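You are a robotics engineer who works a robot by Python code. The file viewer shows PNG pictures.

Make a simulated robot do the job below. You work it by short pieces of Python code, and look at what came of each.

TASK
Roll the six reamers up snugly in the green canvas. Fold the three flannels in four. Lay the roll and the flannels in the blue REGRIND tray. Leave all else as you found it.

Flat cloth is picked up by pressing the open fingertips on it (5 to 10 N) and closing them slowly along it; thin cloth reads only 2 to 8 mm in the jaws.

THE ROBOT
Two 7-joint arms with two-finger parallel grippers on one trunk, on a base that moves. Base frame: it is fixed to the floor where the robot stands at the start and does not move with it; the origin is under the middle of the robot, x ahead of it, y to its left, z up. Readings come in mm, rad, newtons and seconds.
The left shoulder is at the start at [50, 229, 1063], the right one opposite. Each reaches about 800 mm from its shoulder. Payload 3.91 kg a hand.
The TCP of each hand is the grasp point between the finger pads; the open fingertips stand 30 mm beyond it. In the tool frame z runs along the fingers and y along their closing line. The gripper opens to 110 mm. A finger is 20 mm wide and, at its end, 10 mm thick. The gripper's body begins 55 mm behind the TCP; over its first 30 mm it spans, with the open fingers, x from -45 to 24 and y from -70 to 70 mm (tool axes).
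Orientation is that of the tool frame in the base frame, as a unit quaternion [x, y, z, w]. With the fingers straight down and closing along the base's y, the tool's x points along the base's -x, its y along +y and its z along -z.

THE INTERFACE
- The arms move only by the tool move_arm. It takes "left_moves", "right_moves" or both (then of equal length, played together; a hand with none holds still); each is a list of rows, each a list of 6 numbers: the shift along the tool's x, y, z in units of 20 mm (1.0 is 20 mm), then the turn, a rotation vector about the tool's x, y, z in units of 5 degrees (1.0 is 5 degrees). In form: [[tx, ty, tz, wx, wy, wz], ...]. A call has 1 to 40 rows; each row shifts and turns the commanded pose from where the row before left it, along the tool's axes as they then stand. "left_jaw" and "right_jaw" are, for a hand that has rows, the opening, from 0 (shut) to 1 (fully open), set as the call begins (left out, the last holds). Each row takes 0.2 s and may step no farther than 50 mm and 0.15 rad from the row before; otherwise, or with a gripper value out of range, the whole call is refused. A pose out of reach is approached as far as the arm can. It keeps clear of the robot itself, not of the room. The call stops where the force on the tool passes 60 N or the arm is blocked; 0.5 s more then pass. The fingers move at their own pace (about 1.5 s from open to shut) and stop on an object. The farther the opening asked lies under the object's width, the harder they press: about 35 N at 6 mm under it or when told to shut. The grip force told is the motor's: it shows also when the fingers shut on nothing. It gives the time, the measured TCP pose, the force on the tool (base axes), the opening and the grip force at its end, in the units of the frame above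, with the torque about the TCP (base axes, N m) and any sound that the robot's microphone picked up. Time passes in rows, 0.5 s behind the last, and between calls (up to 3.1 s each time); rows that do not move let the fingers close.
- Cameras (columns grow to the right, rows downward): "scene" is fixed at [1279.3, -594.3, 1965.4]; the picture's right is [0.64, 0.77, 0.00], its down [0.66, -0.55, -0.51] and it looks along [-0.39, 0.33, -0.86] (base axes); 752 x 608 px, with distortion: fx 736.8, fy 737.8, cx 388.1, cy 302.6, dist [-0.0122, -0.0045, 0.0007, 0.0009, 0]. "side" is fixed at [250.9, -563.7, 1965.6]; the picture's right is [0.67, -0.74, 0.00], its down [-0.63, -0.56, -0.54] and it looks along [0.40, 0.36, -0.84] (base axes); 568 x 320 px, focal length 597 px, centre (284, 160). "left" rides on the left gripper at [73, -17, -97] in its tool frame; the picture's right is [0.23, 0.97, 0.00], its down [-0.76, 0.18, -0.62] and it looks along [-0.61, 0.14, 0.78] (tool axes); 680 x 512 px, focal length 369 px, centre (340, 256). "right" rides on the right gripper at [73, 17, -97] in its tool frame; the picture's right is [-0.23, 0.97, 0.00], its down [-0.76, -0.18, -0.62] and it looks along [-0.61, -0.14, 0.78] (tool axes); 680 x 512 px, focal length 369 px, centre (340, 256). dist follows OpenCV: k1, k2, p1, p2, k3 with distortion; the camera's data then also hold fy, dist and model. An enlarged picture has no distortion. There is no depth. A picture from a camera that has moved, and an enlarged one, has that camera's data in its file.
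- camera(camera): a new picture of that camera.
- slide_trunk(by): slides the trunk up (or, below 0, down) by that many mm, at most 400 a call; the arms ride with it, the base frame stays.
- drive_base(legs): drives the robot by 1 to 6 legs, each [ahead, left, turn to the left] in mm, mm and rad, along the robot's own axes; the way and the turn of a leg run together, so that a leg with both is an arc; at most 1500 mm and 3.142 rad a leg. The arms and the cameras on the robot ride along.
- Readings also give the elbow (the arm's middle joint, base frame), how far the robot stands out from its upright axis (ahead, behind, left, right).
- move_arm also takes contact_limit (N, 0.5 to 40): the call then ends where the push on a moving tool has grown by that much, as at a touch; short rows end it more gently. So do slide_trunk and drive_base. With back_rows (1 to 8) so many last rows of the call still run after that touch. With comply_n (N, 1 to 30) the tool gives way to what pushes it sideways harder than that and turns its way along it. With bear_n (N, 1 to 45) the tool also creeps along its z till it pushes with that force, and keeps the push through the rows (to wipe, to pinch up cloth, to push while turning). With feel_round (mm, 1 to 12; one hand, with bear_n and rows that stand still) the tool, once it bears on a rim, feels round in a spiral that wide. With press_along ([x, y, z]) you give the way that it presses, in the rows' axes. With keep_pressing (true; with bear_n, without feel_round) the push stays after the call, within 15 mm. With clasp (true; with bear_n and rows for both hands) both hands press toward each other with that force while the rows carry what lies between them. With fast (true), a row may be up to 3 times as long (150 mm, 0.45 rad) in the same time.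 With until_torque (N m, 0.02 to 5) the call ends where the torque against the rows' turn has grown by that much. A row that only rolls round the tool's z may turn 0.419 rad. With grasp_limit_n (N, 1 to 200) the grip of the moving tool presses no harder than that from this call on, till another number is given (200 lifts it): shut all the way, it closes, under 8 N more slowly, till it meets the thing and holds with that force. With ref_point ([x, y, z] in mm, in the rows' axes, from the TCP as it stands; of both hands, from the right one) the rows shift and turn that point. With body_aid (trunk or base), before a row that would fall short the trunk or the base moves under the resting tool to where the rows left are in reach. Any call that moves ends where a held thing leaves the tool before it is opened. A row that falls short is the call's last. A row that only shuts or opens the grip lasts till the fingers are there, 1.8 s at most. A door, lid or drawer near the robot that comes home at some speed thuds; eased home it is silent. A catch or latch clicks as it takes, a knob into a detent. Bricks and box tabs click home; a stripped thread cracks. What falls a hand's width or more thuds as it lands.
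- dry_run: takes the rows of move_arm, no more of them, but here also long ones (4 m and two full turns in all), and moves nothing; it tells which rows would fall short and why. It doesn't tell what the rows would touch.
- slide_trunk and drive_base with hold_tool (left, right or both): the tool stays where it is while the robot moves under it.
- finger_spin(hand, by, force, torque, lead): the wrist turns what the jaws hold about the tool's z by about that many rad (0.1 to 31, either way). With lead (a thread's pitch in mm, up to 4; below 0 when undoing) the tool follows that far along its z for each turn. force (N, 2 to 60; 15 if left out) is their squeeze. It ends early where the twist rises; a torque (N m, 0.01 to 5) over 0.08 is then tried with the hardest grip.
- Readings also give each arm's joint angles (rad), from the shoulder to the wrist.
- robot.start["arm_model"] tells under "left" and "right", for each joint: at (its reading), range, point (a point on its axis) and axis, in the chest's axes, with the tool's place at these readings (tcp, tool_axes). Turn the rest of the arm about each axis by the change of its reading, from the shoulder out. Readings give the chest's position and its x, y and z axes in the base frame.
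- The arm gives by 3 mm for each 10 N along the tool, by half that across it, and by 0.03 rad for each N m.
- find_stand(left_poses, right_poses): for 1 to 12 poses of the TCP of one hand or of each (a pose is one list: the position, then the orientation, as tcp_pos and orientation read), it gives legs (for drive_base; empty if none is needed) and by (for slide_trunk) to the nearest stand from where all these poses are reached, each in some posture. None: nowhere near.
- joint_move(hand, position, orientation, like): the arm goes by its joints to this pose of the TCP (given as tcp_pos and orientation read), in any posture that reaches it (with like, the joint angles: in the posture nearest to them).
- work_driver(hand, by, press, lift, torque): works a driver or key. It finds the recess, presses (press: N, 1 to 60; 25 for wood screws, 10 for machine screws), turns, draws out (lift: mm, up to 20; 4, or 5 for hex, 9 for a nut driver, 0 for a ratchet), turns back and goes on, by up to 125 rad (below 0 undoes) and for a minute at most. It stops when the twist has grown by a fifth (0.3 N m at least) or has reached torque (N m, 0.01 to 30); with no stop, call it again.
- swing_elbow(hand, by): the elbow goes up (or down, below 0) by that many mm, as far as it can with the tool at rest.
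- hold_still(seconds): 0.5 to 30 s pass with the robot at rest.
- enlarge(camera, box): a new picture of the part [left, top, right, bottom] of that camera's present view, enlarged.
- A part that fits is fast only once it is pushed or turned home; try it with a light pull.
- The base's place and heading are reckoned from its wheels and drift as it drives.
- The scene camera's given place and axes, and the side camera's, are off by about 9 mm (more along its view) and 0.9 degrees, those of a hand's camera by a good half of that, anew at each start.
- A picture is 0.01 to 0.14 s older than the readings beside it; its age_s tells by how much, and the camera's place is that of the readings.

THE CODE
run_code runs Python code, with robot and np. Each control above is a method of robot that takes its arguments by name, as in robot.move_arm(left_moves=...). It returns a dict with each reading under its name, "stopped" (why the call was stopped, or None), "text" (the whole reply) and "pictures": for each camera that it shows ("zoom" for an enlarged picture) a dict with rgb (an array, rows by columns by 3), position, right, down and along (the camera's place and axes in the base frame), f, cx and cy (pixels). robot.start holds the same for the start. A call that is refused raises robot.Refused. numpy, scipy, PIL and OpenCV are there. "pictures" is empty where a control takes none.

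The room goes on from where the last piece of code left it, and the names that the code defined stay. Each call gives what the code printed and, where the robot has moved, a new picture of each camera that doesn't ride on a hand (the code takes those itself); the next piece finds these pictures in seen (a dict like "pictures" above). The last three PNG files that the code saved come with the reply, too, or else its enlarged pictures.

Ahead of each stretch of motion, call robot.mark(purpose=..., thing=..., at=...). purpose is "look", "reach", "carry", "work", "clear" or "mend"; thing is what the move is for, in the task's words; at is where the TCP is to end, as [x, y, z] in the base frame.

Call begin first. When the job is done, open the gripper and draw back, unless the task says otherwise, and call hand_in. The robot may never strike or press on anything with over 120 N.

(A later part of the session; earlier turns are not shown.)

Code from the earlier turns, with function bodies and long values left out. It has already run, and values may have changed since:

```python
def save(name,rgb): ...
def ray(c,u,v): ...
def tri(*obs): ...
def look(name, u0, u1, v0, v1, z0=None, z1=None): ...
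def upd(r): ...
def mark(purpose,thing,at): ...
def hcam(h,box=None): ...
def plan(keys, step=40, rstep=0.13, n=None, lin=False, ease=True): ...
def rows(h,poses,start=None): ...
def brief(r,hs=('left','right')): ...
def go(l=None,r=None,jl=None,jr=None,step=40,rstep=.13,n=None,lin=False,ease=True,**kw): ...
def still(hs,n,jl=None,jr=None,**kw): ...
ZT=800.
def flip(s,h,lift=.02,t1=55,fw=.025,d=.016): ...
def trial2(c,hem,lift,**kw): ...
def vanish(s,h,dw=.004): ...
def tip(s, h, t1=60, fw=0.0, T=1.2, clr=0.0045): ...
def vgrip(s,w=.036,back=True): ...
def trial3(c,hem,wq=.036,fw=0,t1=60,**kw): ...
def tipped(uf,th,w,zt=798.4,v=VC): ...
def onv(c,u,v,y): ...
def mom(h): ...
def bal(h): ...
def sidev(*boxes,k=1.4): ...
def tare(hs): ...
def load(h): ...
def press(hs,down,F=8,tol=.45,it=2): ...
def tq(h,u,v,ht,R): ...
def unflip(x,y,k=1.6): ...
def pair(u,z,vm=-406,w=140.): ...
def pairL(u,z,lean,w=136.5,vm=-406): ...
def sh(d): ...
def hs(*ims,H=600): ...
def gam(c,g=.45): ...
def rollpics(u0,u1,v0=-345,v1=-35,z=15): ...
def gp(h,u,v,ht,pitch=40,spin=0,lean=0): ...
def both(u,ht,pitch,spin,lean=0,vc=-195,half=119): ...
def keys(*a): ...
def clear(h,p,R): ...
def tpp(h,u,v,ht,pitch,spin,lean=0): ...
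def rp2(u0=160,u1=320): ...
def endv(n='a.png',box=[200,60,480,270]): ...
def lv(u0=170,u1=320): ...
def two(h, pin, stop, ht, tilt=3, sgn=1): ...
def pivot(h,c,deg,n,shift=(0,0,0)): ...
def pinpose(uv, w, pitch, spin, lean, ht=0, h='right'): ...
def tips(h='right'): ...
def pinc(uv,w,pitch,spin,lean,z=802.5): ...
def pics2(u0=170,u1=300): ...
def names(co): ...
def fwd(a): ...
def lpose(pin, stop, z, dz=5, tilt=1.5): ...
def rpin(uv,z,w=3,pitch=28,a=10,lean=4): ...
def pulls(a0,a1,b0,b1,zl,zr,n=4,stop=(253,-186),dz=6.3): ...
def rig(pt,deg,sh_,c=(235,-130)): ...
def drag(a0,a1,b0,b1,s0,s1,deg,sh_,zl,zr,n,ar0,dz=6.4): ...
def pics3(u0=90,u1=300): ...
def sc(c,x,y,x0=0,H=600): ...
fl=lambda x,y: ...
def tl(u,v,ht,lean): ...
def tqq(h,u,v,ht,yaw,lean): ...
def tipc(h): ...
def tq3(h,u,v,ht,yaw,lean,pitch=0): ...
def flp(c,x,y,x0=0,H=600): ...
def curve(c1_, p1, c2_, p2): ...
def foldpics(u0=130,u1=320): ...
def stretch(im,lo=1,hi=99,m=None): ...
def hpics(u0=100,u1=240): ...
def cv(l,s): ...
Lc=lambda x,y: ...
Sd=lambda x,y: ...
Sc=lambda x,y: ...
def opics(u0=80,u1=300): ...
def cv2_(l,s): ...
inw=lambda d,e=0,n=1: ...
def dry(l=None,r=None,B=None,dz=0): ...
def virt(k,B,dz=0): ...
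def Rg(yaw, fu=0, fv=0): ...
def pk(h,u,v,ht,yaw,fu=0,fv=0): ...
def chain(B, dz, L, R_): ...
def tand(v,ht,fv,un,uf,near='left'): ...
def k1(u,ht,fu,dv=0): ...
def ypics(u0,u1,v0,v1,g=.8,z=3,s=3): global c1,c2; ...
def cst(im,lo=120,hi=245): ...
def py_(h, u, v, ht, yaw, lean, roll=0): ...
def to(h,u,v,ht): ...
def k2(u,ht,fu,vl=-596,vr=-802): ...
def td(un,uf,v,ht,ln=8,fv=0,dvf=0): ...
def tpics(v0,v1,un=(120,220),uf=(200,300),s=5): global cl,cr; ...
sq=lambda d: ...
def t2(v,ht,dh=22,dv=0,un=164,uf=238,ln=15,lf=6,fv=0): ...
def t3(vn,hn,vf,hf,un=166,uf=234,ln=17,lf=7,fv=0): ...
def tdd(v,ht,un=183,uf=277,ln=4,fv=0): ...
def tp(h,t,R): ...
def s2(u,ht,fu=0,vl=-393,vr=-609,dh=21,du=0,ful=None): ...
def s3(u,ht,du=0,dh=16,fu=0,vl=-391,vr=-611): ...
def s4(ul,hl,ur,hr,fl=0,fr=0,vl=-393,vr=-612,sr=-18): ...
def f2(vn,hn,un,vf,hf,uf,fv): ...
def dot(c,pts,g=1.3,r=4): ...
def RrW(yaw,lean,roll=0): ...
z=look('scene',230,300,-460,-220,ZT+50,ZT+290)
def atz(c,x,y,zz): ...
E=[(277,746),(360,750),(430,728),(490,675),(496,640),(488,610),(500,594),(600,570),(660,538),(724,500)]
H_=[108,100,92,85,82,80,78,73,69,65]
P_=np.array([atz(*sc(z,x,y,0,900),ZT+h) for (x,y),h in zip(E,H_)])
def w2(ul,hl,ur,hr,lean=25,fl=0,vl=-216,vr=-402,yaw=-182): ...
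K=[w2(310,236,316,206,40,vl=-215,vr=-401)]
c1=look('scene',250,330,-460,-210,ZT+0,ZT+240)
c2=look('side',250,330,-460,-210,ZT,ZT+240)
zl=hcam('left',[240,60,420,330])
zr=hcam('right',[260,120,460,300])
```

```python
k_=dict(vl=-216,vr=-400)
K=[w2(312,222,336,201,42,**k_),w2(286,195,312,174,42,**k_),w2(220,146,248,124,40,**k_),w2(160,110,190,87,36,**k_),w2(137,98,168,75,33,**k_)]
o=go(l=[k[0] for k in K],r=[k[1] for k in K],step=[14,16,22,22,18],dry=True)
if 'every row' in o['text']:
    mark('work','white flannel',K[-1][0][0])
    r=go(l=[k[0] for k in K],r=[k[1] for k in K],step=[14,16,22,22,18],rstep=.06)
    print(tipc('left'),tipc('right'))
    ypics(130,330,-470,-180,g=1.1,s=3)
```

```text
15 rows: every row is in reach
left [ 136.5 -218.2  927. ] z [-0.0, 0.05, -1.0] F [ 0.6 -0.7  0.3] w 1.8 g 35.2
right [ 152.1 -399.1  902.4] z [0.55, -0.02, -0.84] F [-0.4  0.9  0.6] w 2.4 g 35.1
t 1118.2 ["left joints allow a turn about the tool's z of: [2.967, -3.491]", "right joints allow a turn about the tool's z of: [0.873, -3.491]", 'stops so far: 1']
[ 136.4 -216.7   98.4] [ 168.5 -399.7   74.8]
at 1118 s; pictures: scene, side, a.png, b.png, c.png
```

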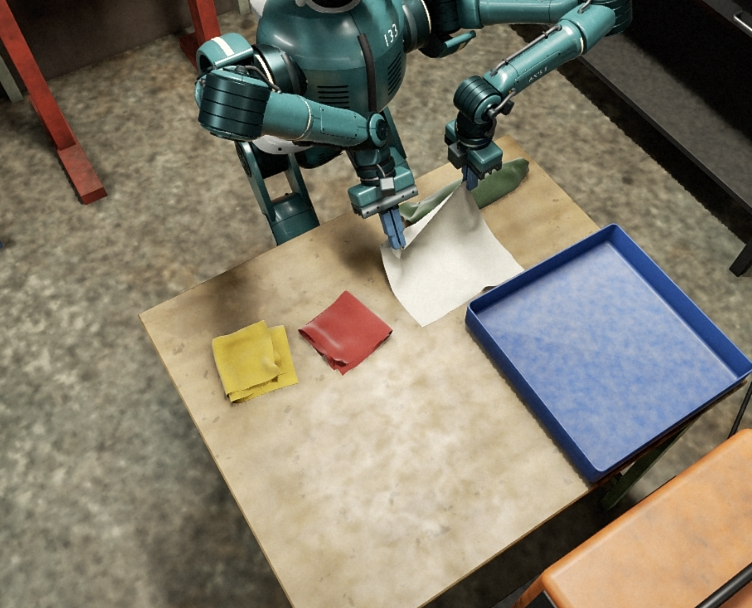

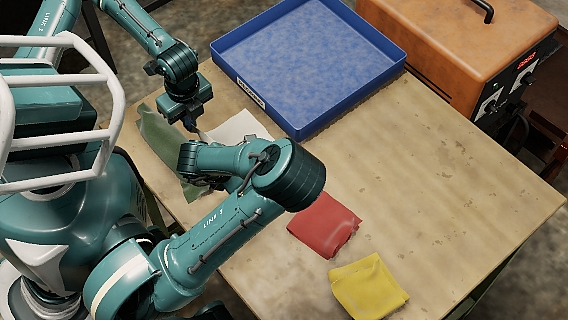

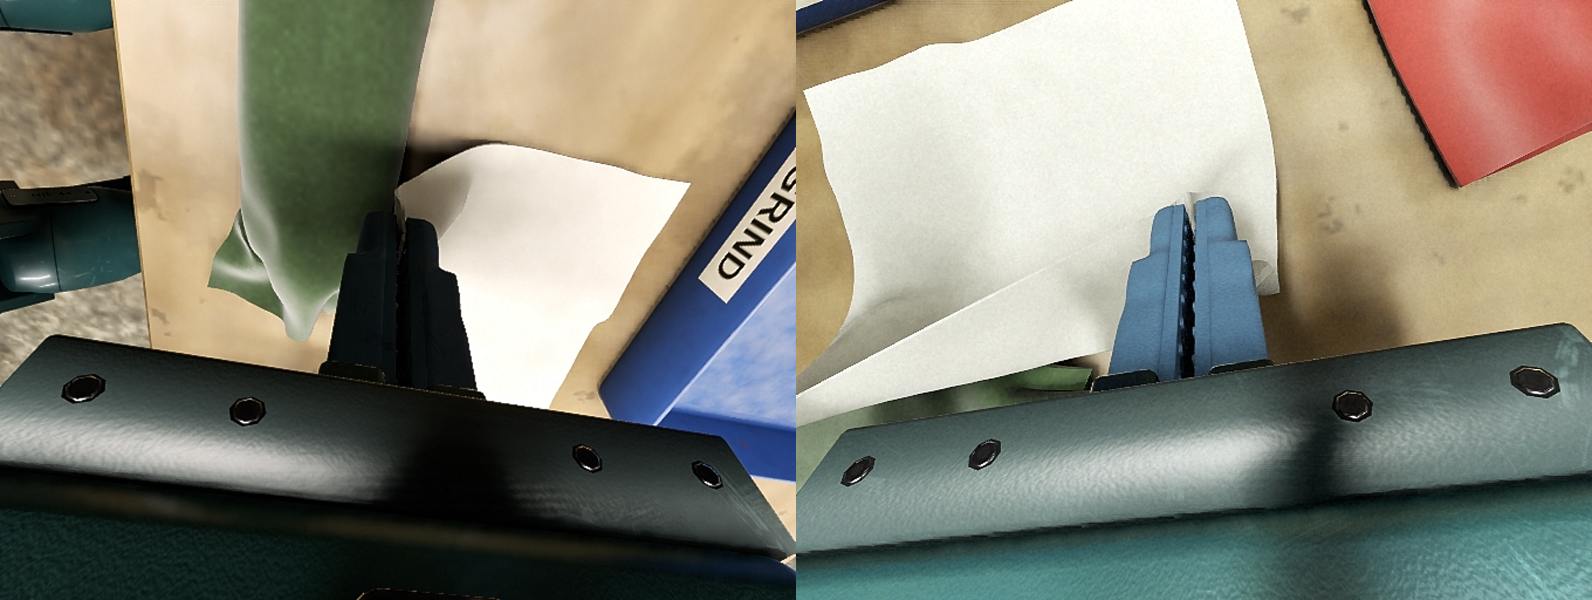

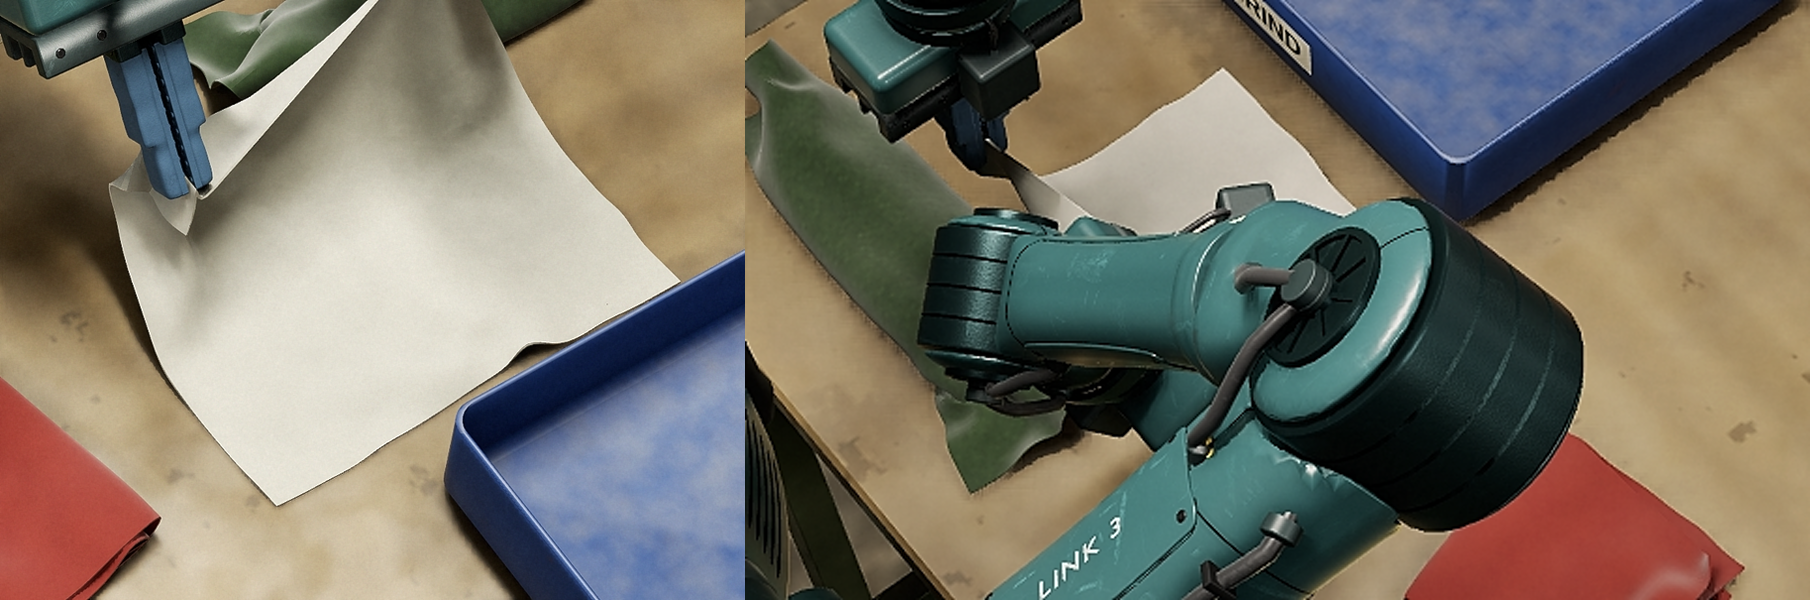

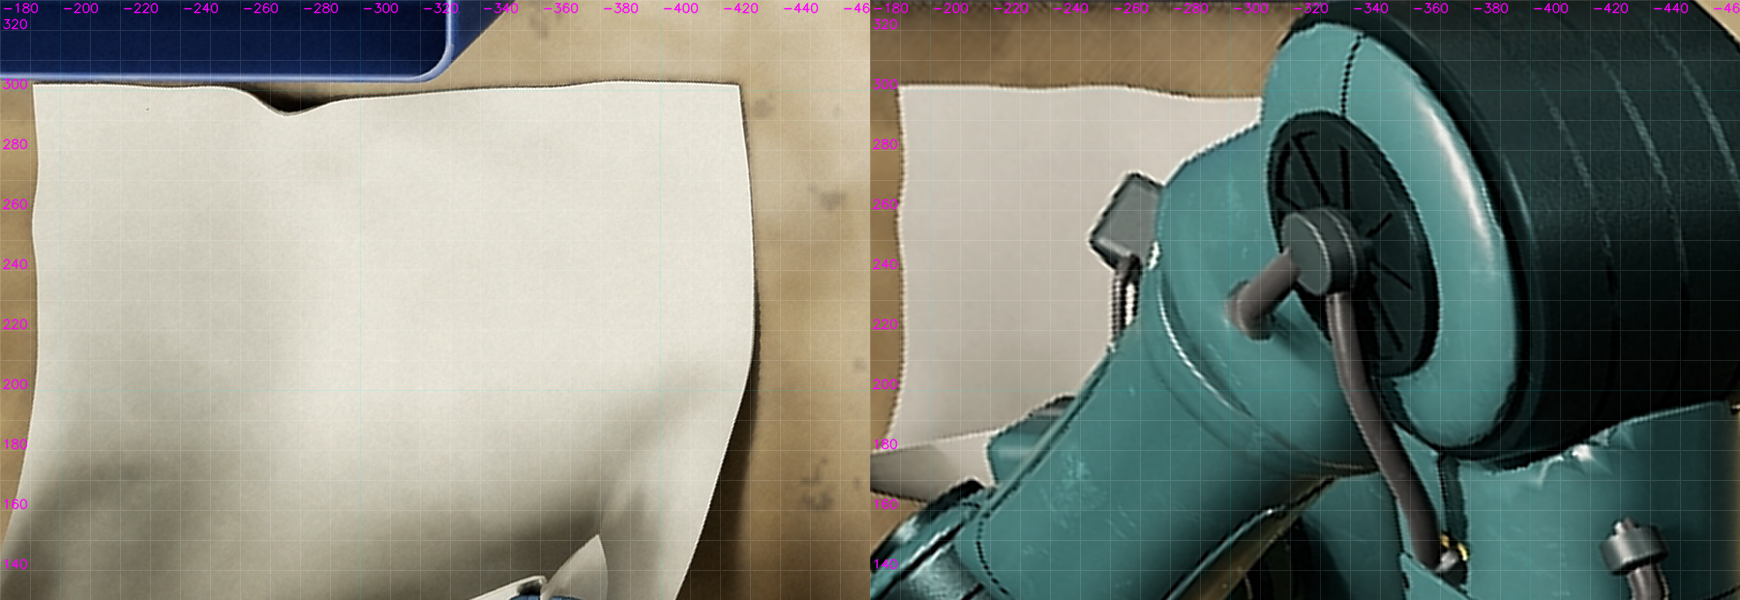

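```python
k_=dict(vl=-216,vr=-400)
K=[w2(170,90,200,78,33,**k_),w2(215,80,238,72,32,**k_),w2(249,54,267,48,30,**k_),w2(264,25,281,19,28,**k_)]
o=go(l=[k[0] for k in K],r=[k[1] for k in K],step=18,dry=True)
if 'every row' in o['text']:
    mark('work','white flannel',K[-1][0][0])
    r=go(l=[k[0] for k in K],r=[k[1] for k in K],step=18,rstep=.06)
    print(tipc('left'),tipc('right'))
    ypics(150,330,-460,-170,g=1.1,s=3)
```

```text
10 rows: every row is in reach
left [ 264.  -218.   853.5] z [-0.0, 0.05, -1.0] F [0.4 0.2 0.8] w 1.8 g 35.1
right [ 267.1 -400.6  846.9] z [0.47, -0.02, -0.88] F [-0.2 -0.4  0.4] w 2.4 g 34.4
t 1120.9 ["left joints allow a turn about the tool's z of: [2.443, -3.665]", "right joints allow a turn about the tool's z of: [2.094, -4.887]", 'stops so far: 1']
[ 263.9 -216.4   24.9] [ 281.2 -401.1   17.9]
at 1121 s; pictures: scene, side, a.png, b.png, c.png
```

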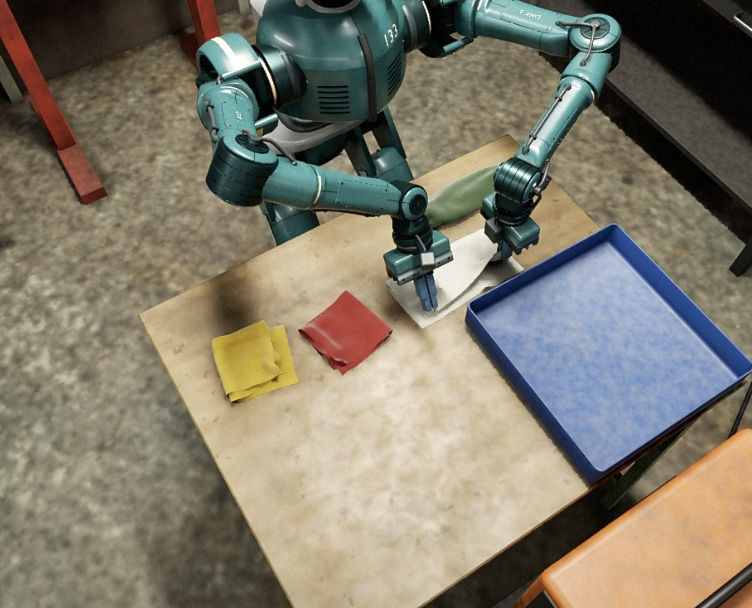

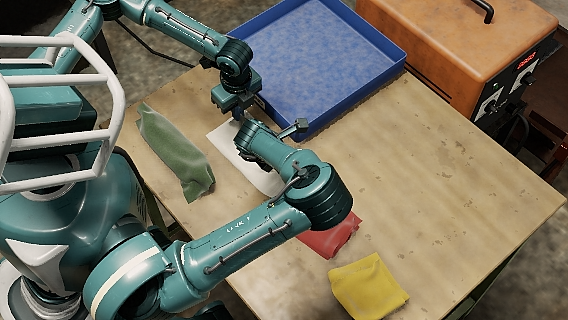

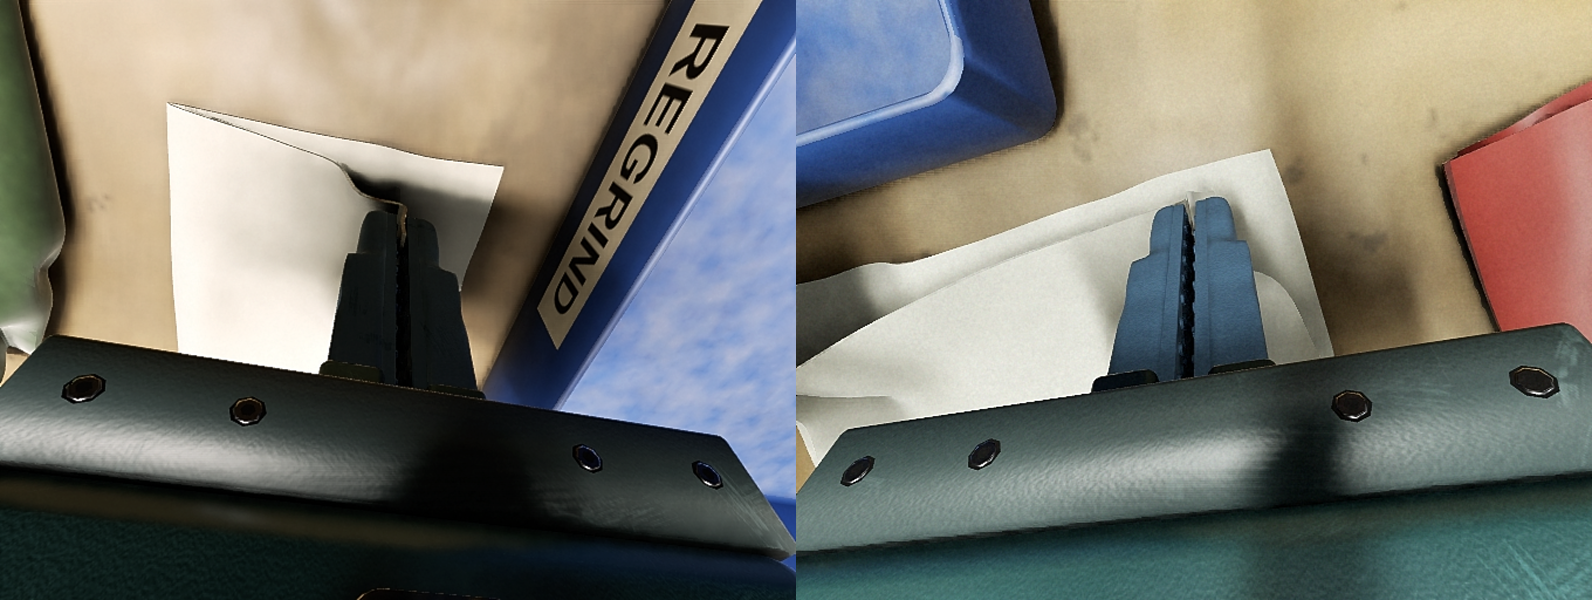

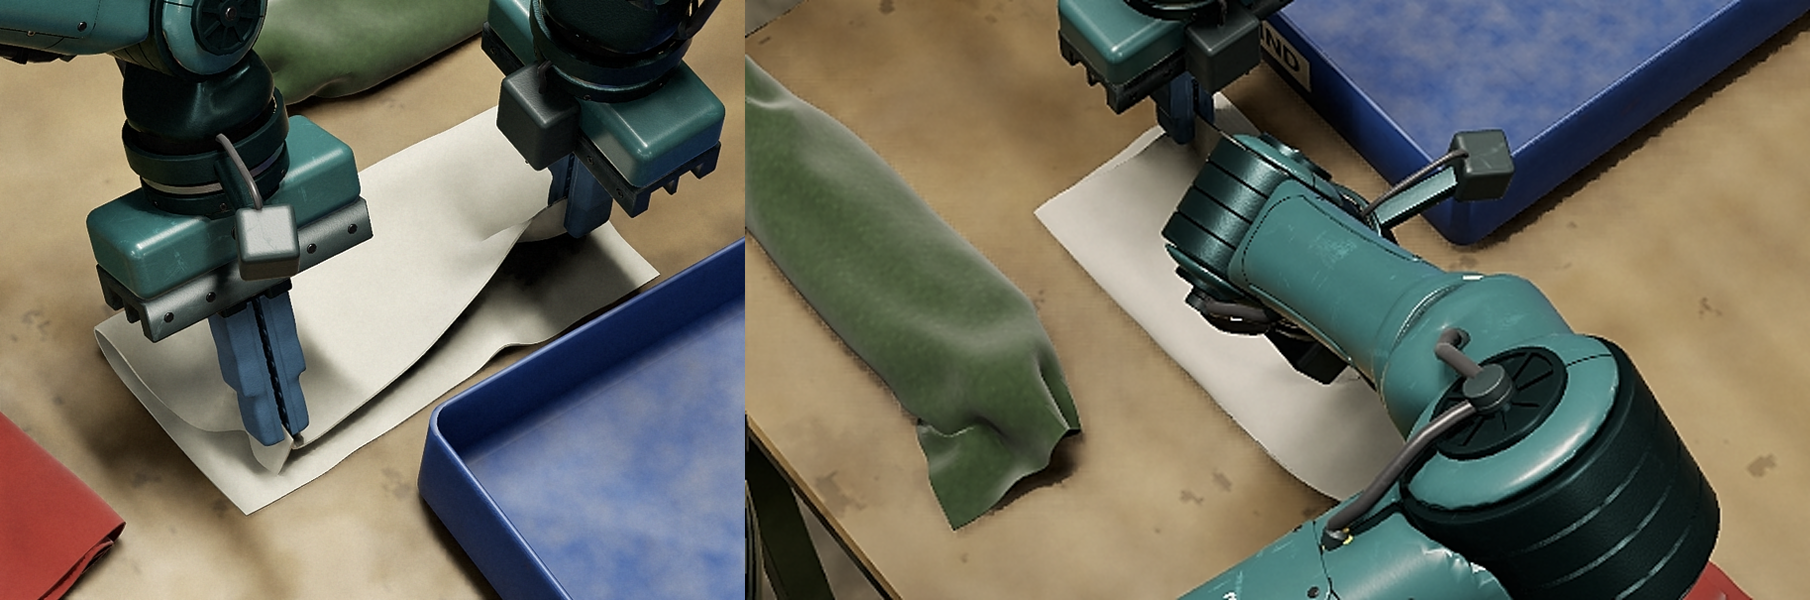

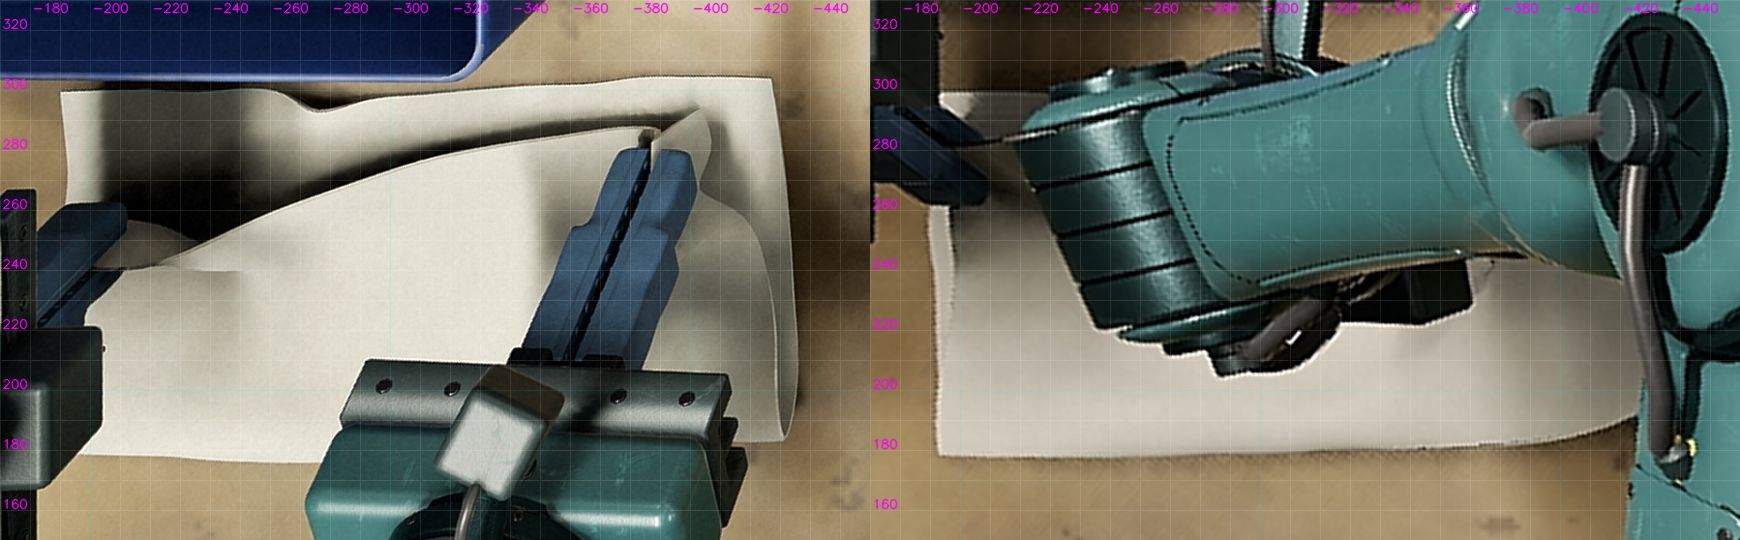

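```python
mark('work','white flannel',tp('right',(282,-402,8),RrW(-182,28))[0])
K=[w2(266,17,282,9.5,28,vl=-215,vr=-402)]
r=go(l=[k[0] for k in K],r=[k[1] for k in K],n=2)
tare(['right'])
r=still(['right'],4,bear_n=2.5)
print(tipc('right'))
pL,RL=tp('left',(268,-205,14),Rg(-90,0,-3))
pl={'left':plan({'left':[(pL,RL)]},n=3)['left']}
a=rows('left',pl['left'])
r=upd(robot.move_arm(left_moves=a,right_moves=[[0.]*6]*len(a),right_jaw=38/110));brief(r,['left','right'])
ypics(150,330,-460,-170,g=1.1,s=3)
```

```text
left [ 266.  -216.5  845.4] z [-0.0, 0.05, -1.0] F [0.4 0.2 1.1] w 1.8 g 35.0
right [ 268.2 -401.6  839.2] z [0.47, -0.02, -0.88] F [-0.1 -0.3  0.7] w 2.4 g 34.9
t 1121.9 ["left joints allow a turn about the tool's z of: [2.443, -3.665]", "right joints allow a turn about the tool's z of: [2.094, -4.887]", 'stops so far: 1']
right [ 268.6 -401.5  837.9] z [0.47, -0.02, -0.88] F [-0.6 -0.1  0.8] w 2.4 g 35.2
t 1122.8 ["right joints allow a turn about the tool's z of: [2.094, -4.887]", 'stops so far: 1']
[ 282.7 -402.     8.9]
left [ 267.9 -206.9  843.3] z [-0.0, 0.05, -1.0] F [0.2 0.3 0.8] w 1.8 g 34.7
right [ 268.3 -401.3  838. ] z [0.47, -0.02, -0.88] F [-0.3 -0.3  0.5] w 38.4 g 0.2
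t 1123.7 ["left joints allow a turn about the tool's z of: [2.443, -3.665]", "right joints allow a turn about the tool's z of: [2.094, -4.887]", 'stops so far: 1']
at 1124 s; pictures: scene, side, a.png, b.png, c.png
```

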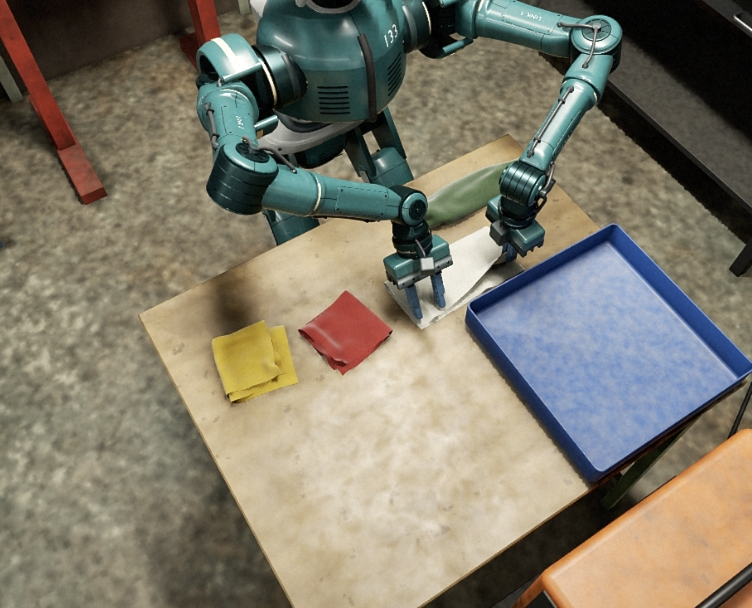

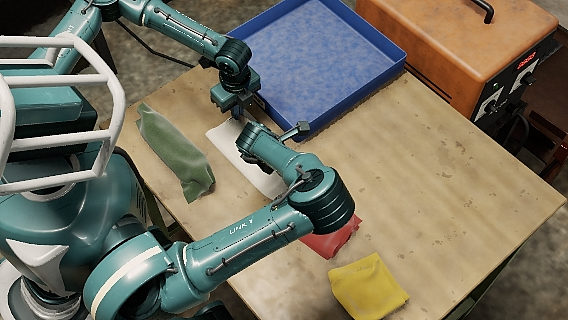

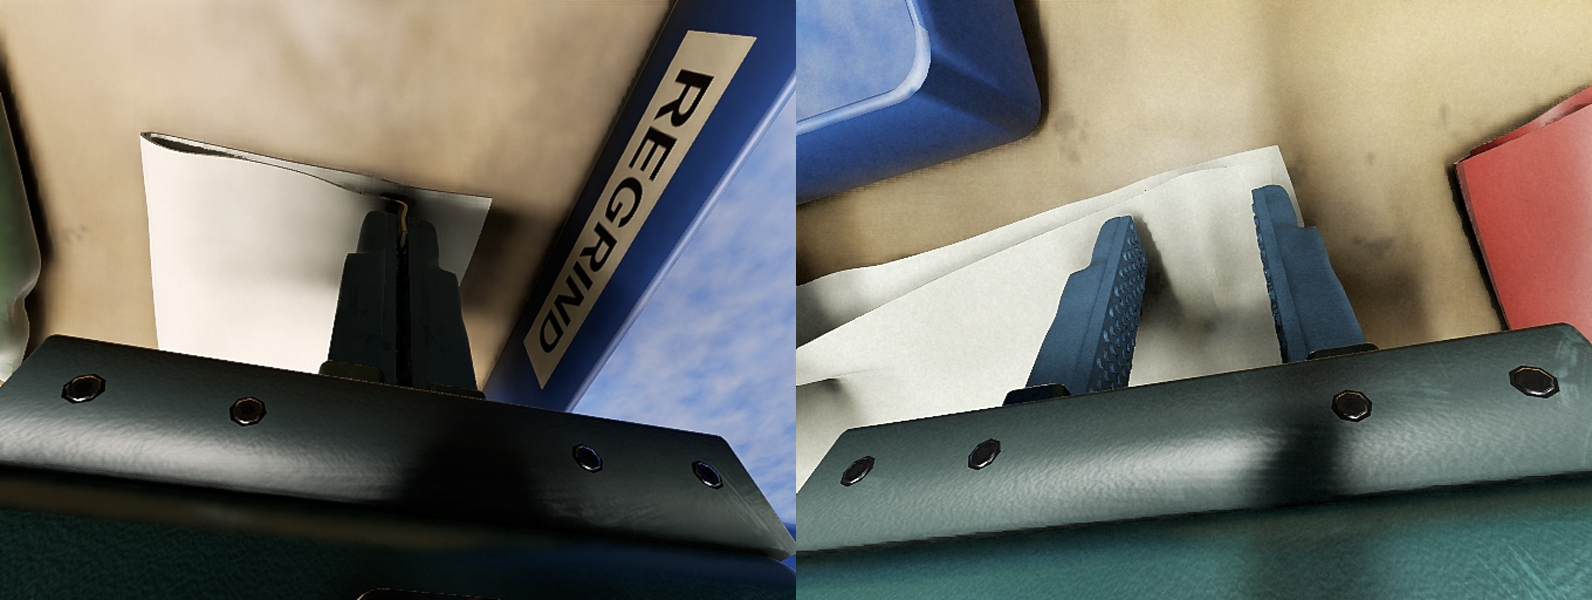

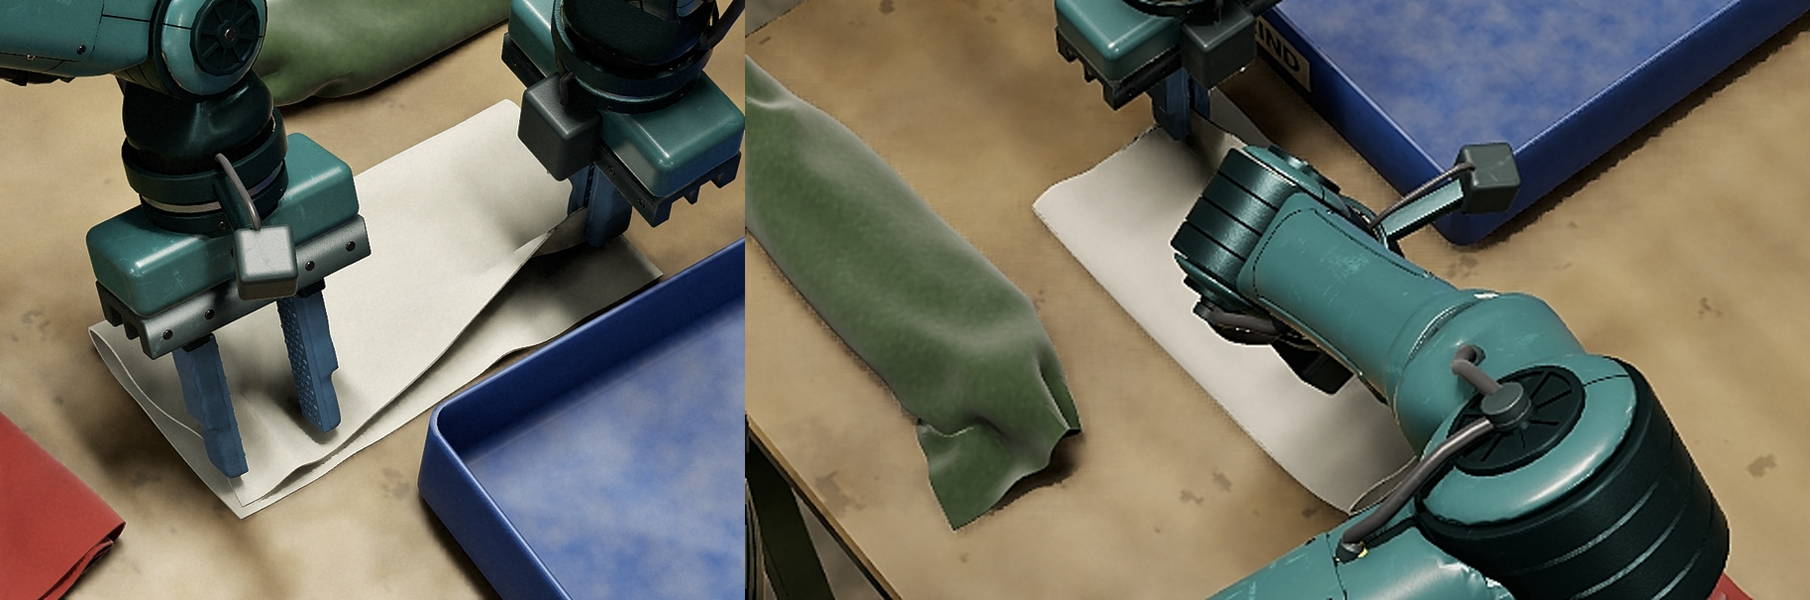

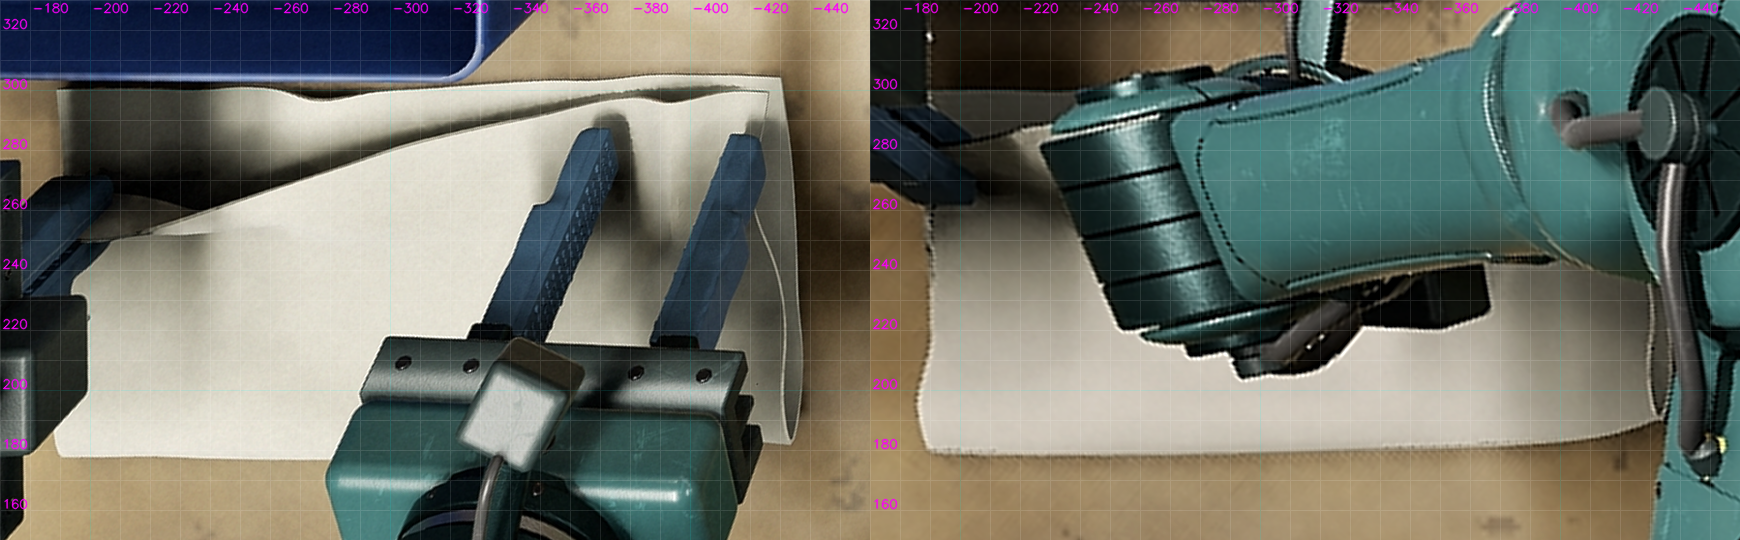

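```python
cl=hcam('left')
print('bottom',[atz(*sc(cl,*q),ZT+1).round(1) for q in[(143,133),(300,157),(400,179),(490,197)]])
print('top',atz(*sc(cl,240,156),ZT+4).round(1),atz(*sc(cl,350,186),ZT+8).round(1),atz(*sc(cl,400,203),ZT+12).round(1),atz(*sc(cl,401,246),ZT+34).round(1))
print(tipc('left'))
z=hcam('left',[270,120,430,240]);save('a.png',hs(gam(z,.8),H=700))
```

```text
bottom [array([ 180.3, -192.2,  801. ]), array([ 229.7, -188.6,  801. ]), array([ 263.6, -188.4,  801. ]), array([ 295.9, -187.6,  801. ])]
top [ 211.3 -191.5  804. ] [ 247.5 -191.9  808. ] [ 264.4 -192.3  812. ] [ 265.3 -196.1  834. ]
[ 267.9 -205.2   14.7]
at 1124 s; pictures: a.png
```

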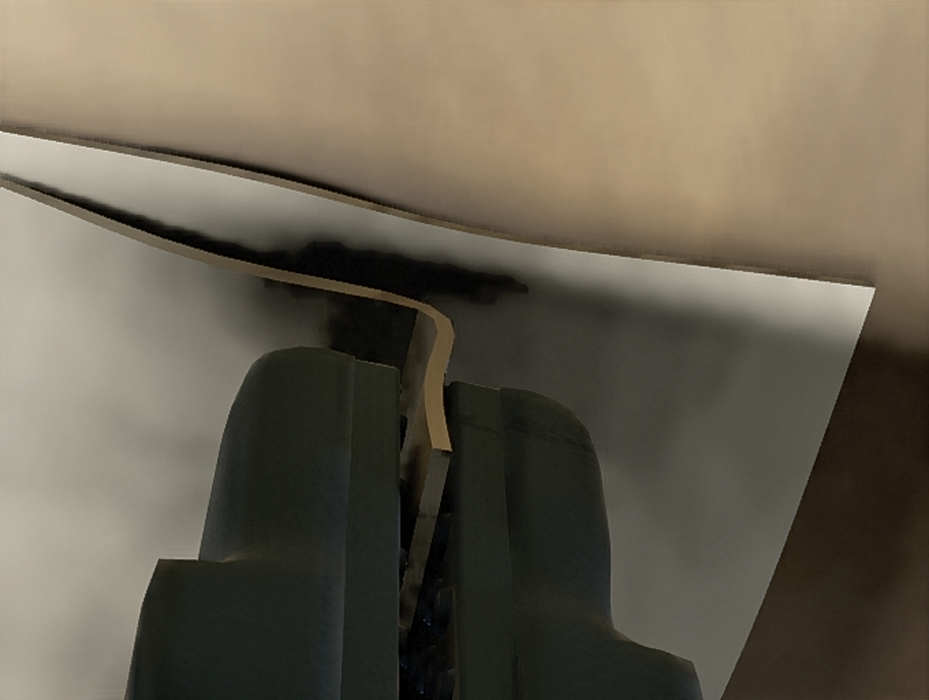

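```python
pL,RL=tp('left',(269,-211,11),Rg(-90,0,-3))
mark('work','white flannel',pL)
r=go(l=[(pL,RL)],n=1)
Kl=[tp('left',(272,-211,12),Rg(-90,0,-3)),tp('left',(291,-211,19),Rg(-90,-3,-3)),tp('left',(288,-208,48),Rg(-85,-5,0)),tp('left',(225,-198,56),Rg(-35,-11,3)),pk('left',198,-200,32,0,-14,4)]
Kr=[tp('right',(282,-402,13),RrW(-182,28)),tp('right',(281,-402,32),RrW(-182,26)),tp('right',(280,-392,52),RrW(-182,20)),tp('right',(280,-330,54),RrW(-181,6)),pk('right',280,-217,32,-180,5,2)]
o=go(l=Kl,r=Kr,step=[6,12,18,30,30],dry=True)
if 'every row' in o['text']:
    mark('clear','white flannel',Kl[2][0])
    r=go(l=Kl,r=Kr,step=[6,12,18,30,30],jl=24,jr=39)
    print(tipc('left'),tipc('right'))
    ypics(150,330,-460,-170,g=1.1,s=3)
```

```text
left [ 269.1 -212.6  839.3] z [0.0, 0.04, -1.0] F [0.  0.5 1.9] w 1.8 g 35.1
t 1124.5 ["left joints allow a turn about the tool's z of: [2.443, -3.665]", 'stops so far: 1']
18 rows: every row is in reach
left [ 190.6 -197.6  862.3] z [0.24, -0.07, -0.97] F [0.4 0.4 1. ] w 24.0 g 0.0
right [ 282.9 -216.   864.9] z [-0.09, -0.04, -1.0] F [-0.4 -0.3  0.1] w 38.4 g 0.1
t 1128.5 ["left joints allow a turn about the tool's z of: [4.538, -1.571]", "right joints allow a turn about the tool's z of: [2.094, -4.014]", 'stops so far: 1']
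[ 197.9 -199.6   34.7] [ 280.2 -217.2   32.5]
at 1128 s; pictures: scene, side, a.png, b.png, c.png
```

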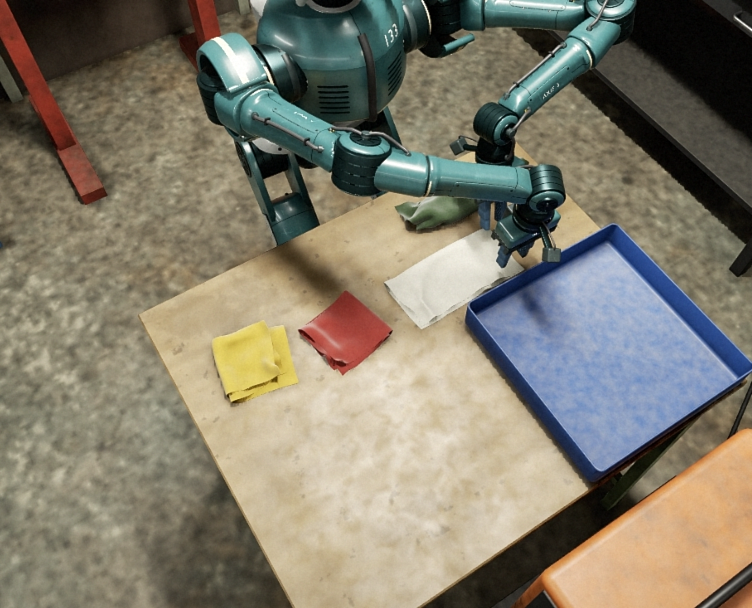

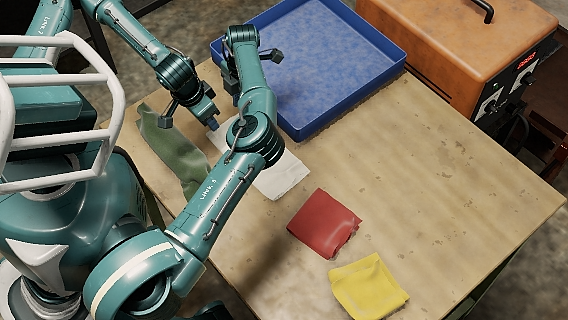

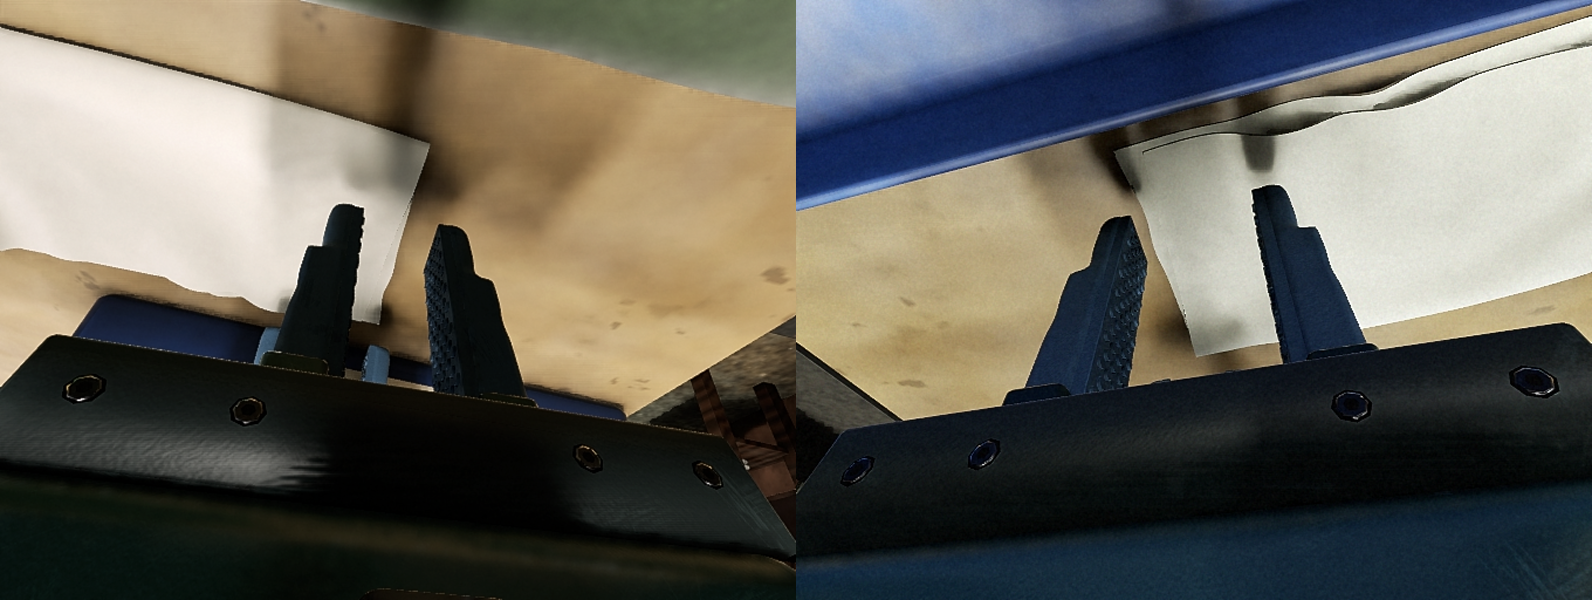

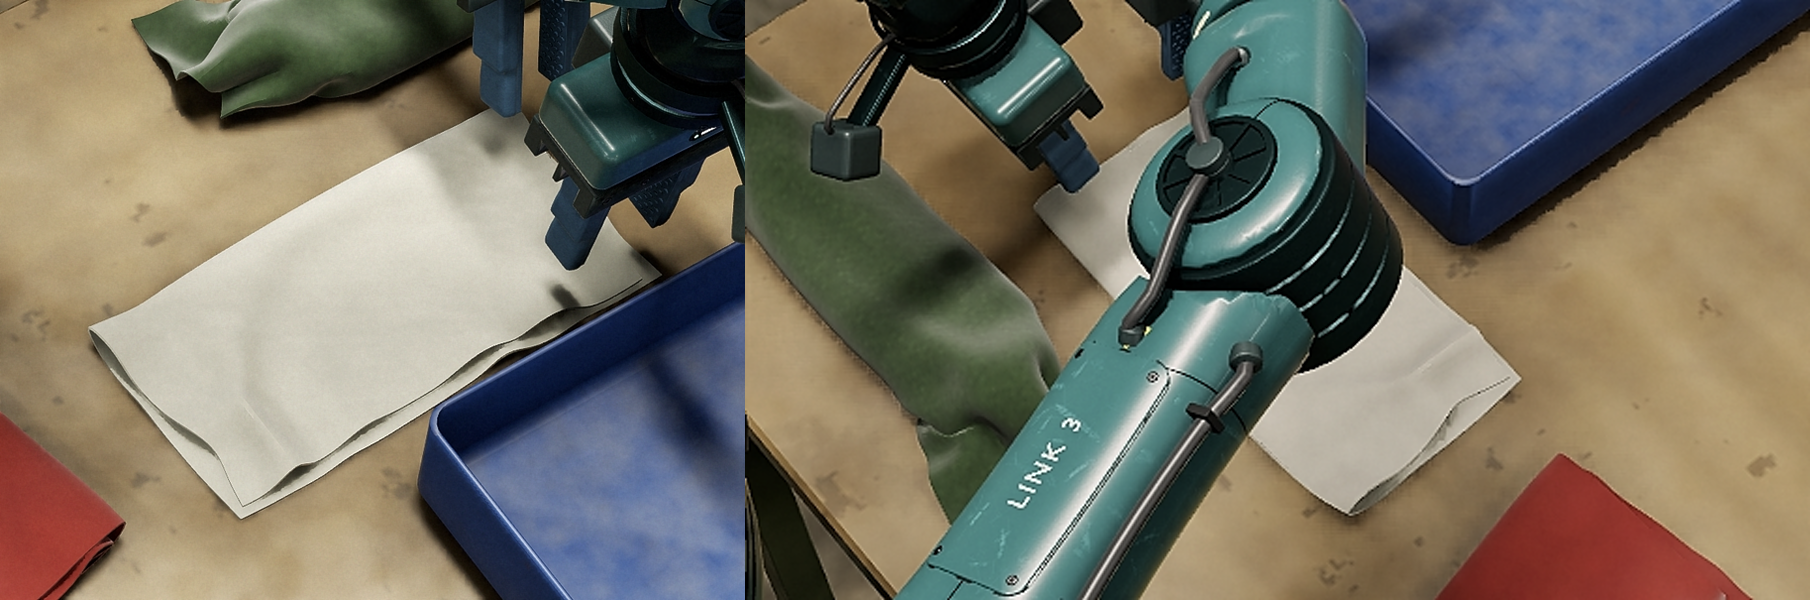

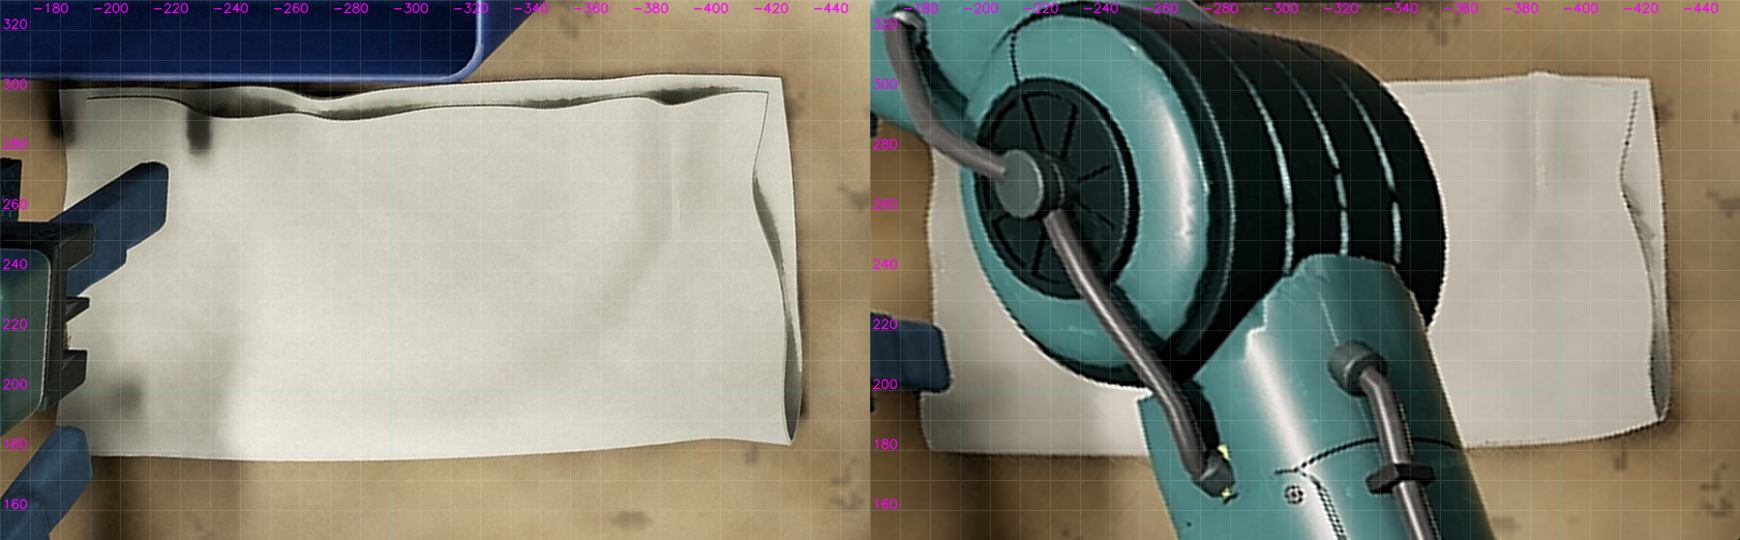

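```python
tpics(-260,-160,un=(160,240),uf=(240,320),s=6)
zr=hcam('right',[240,90,440,240]);zl=hcam('left',[260,90,460,240]);save('a.png',hs(gam(zl,1.2),gam(zr,1.4),H=600))
```

```text
at 1128 s; pictures: b.png, a.png
```

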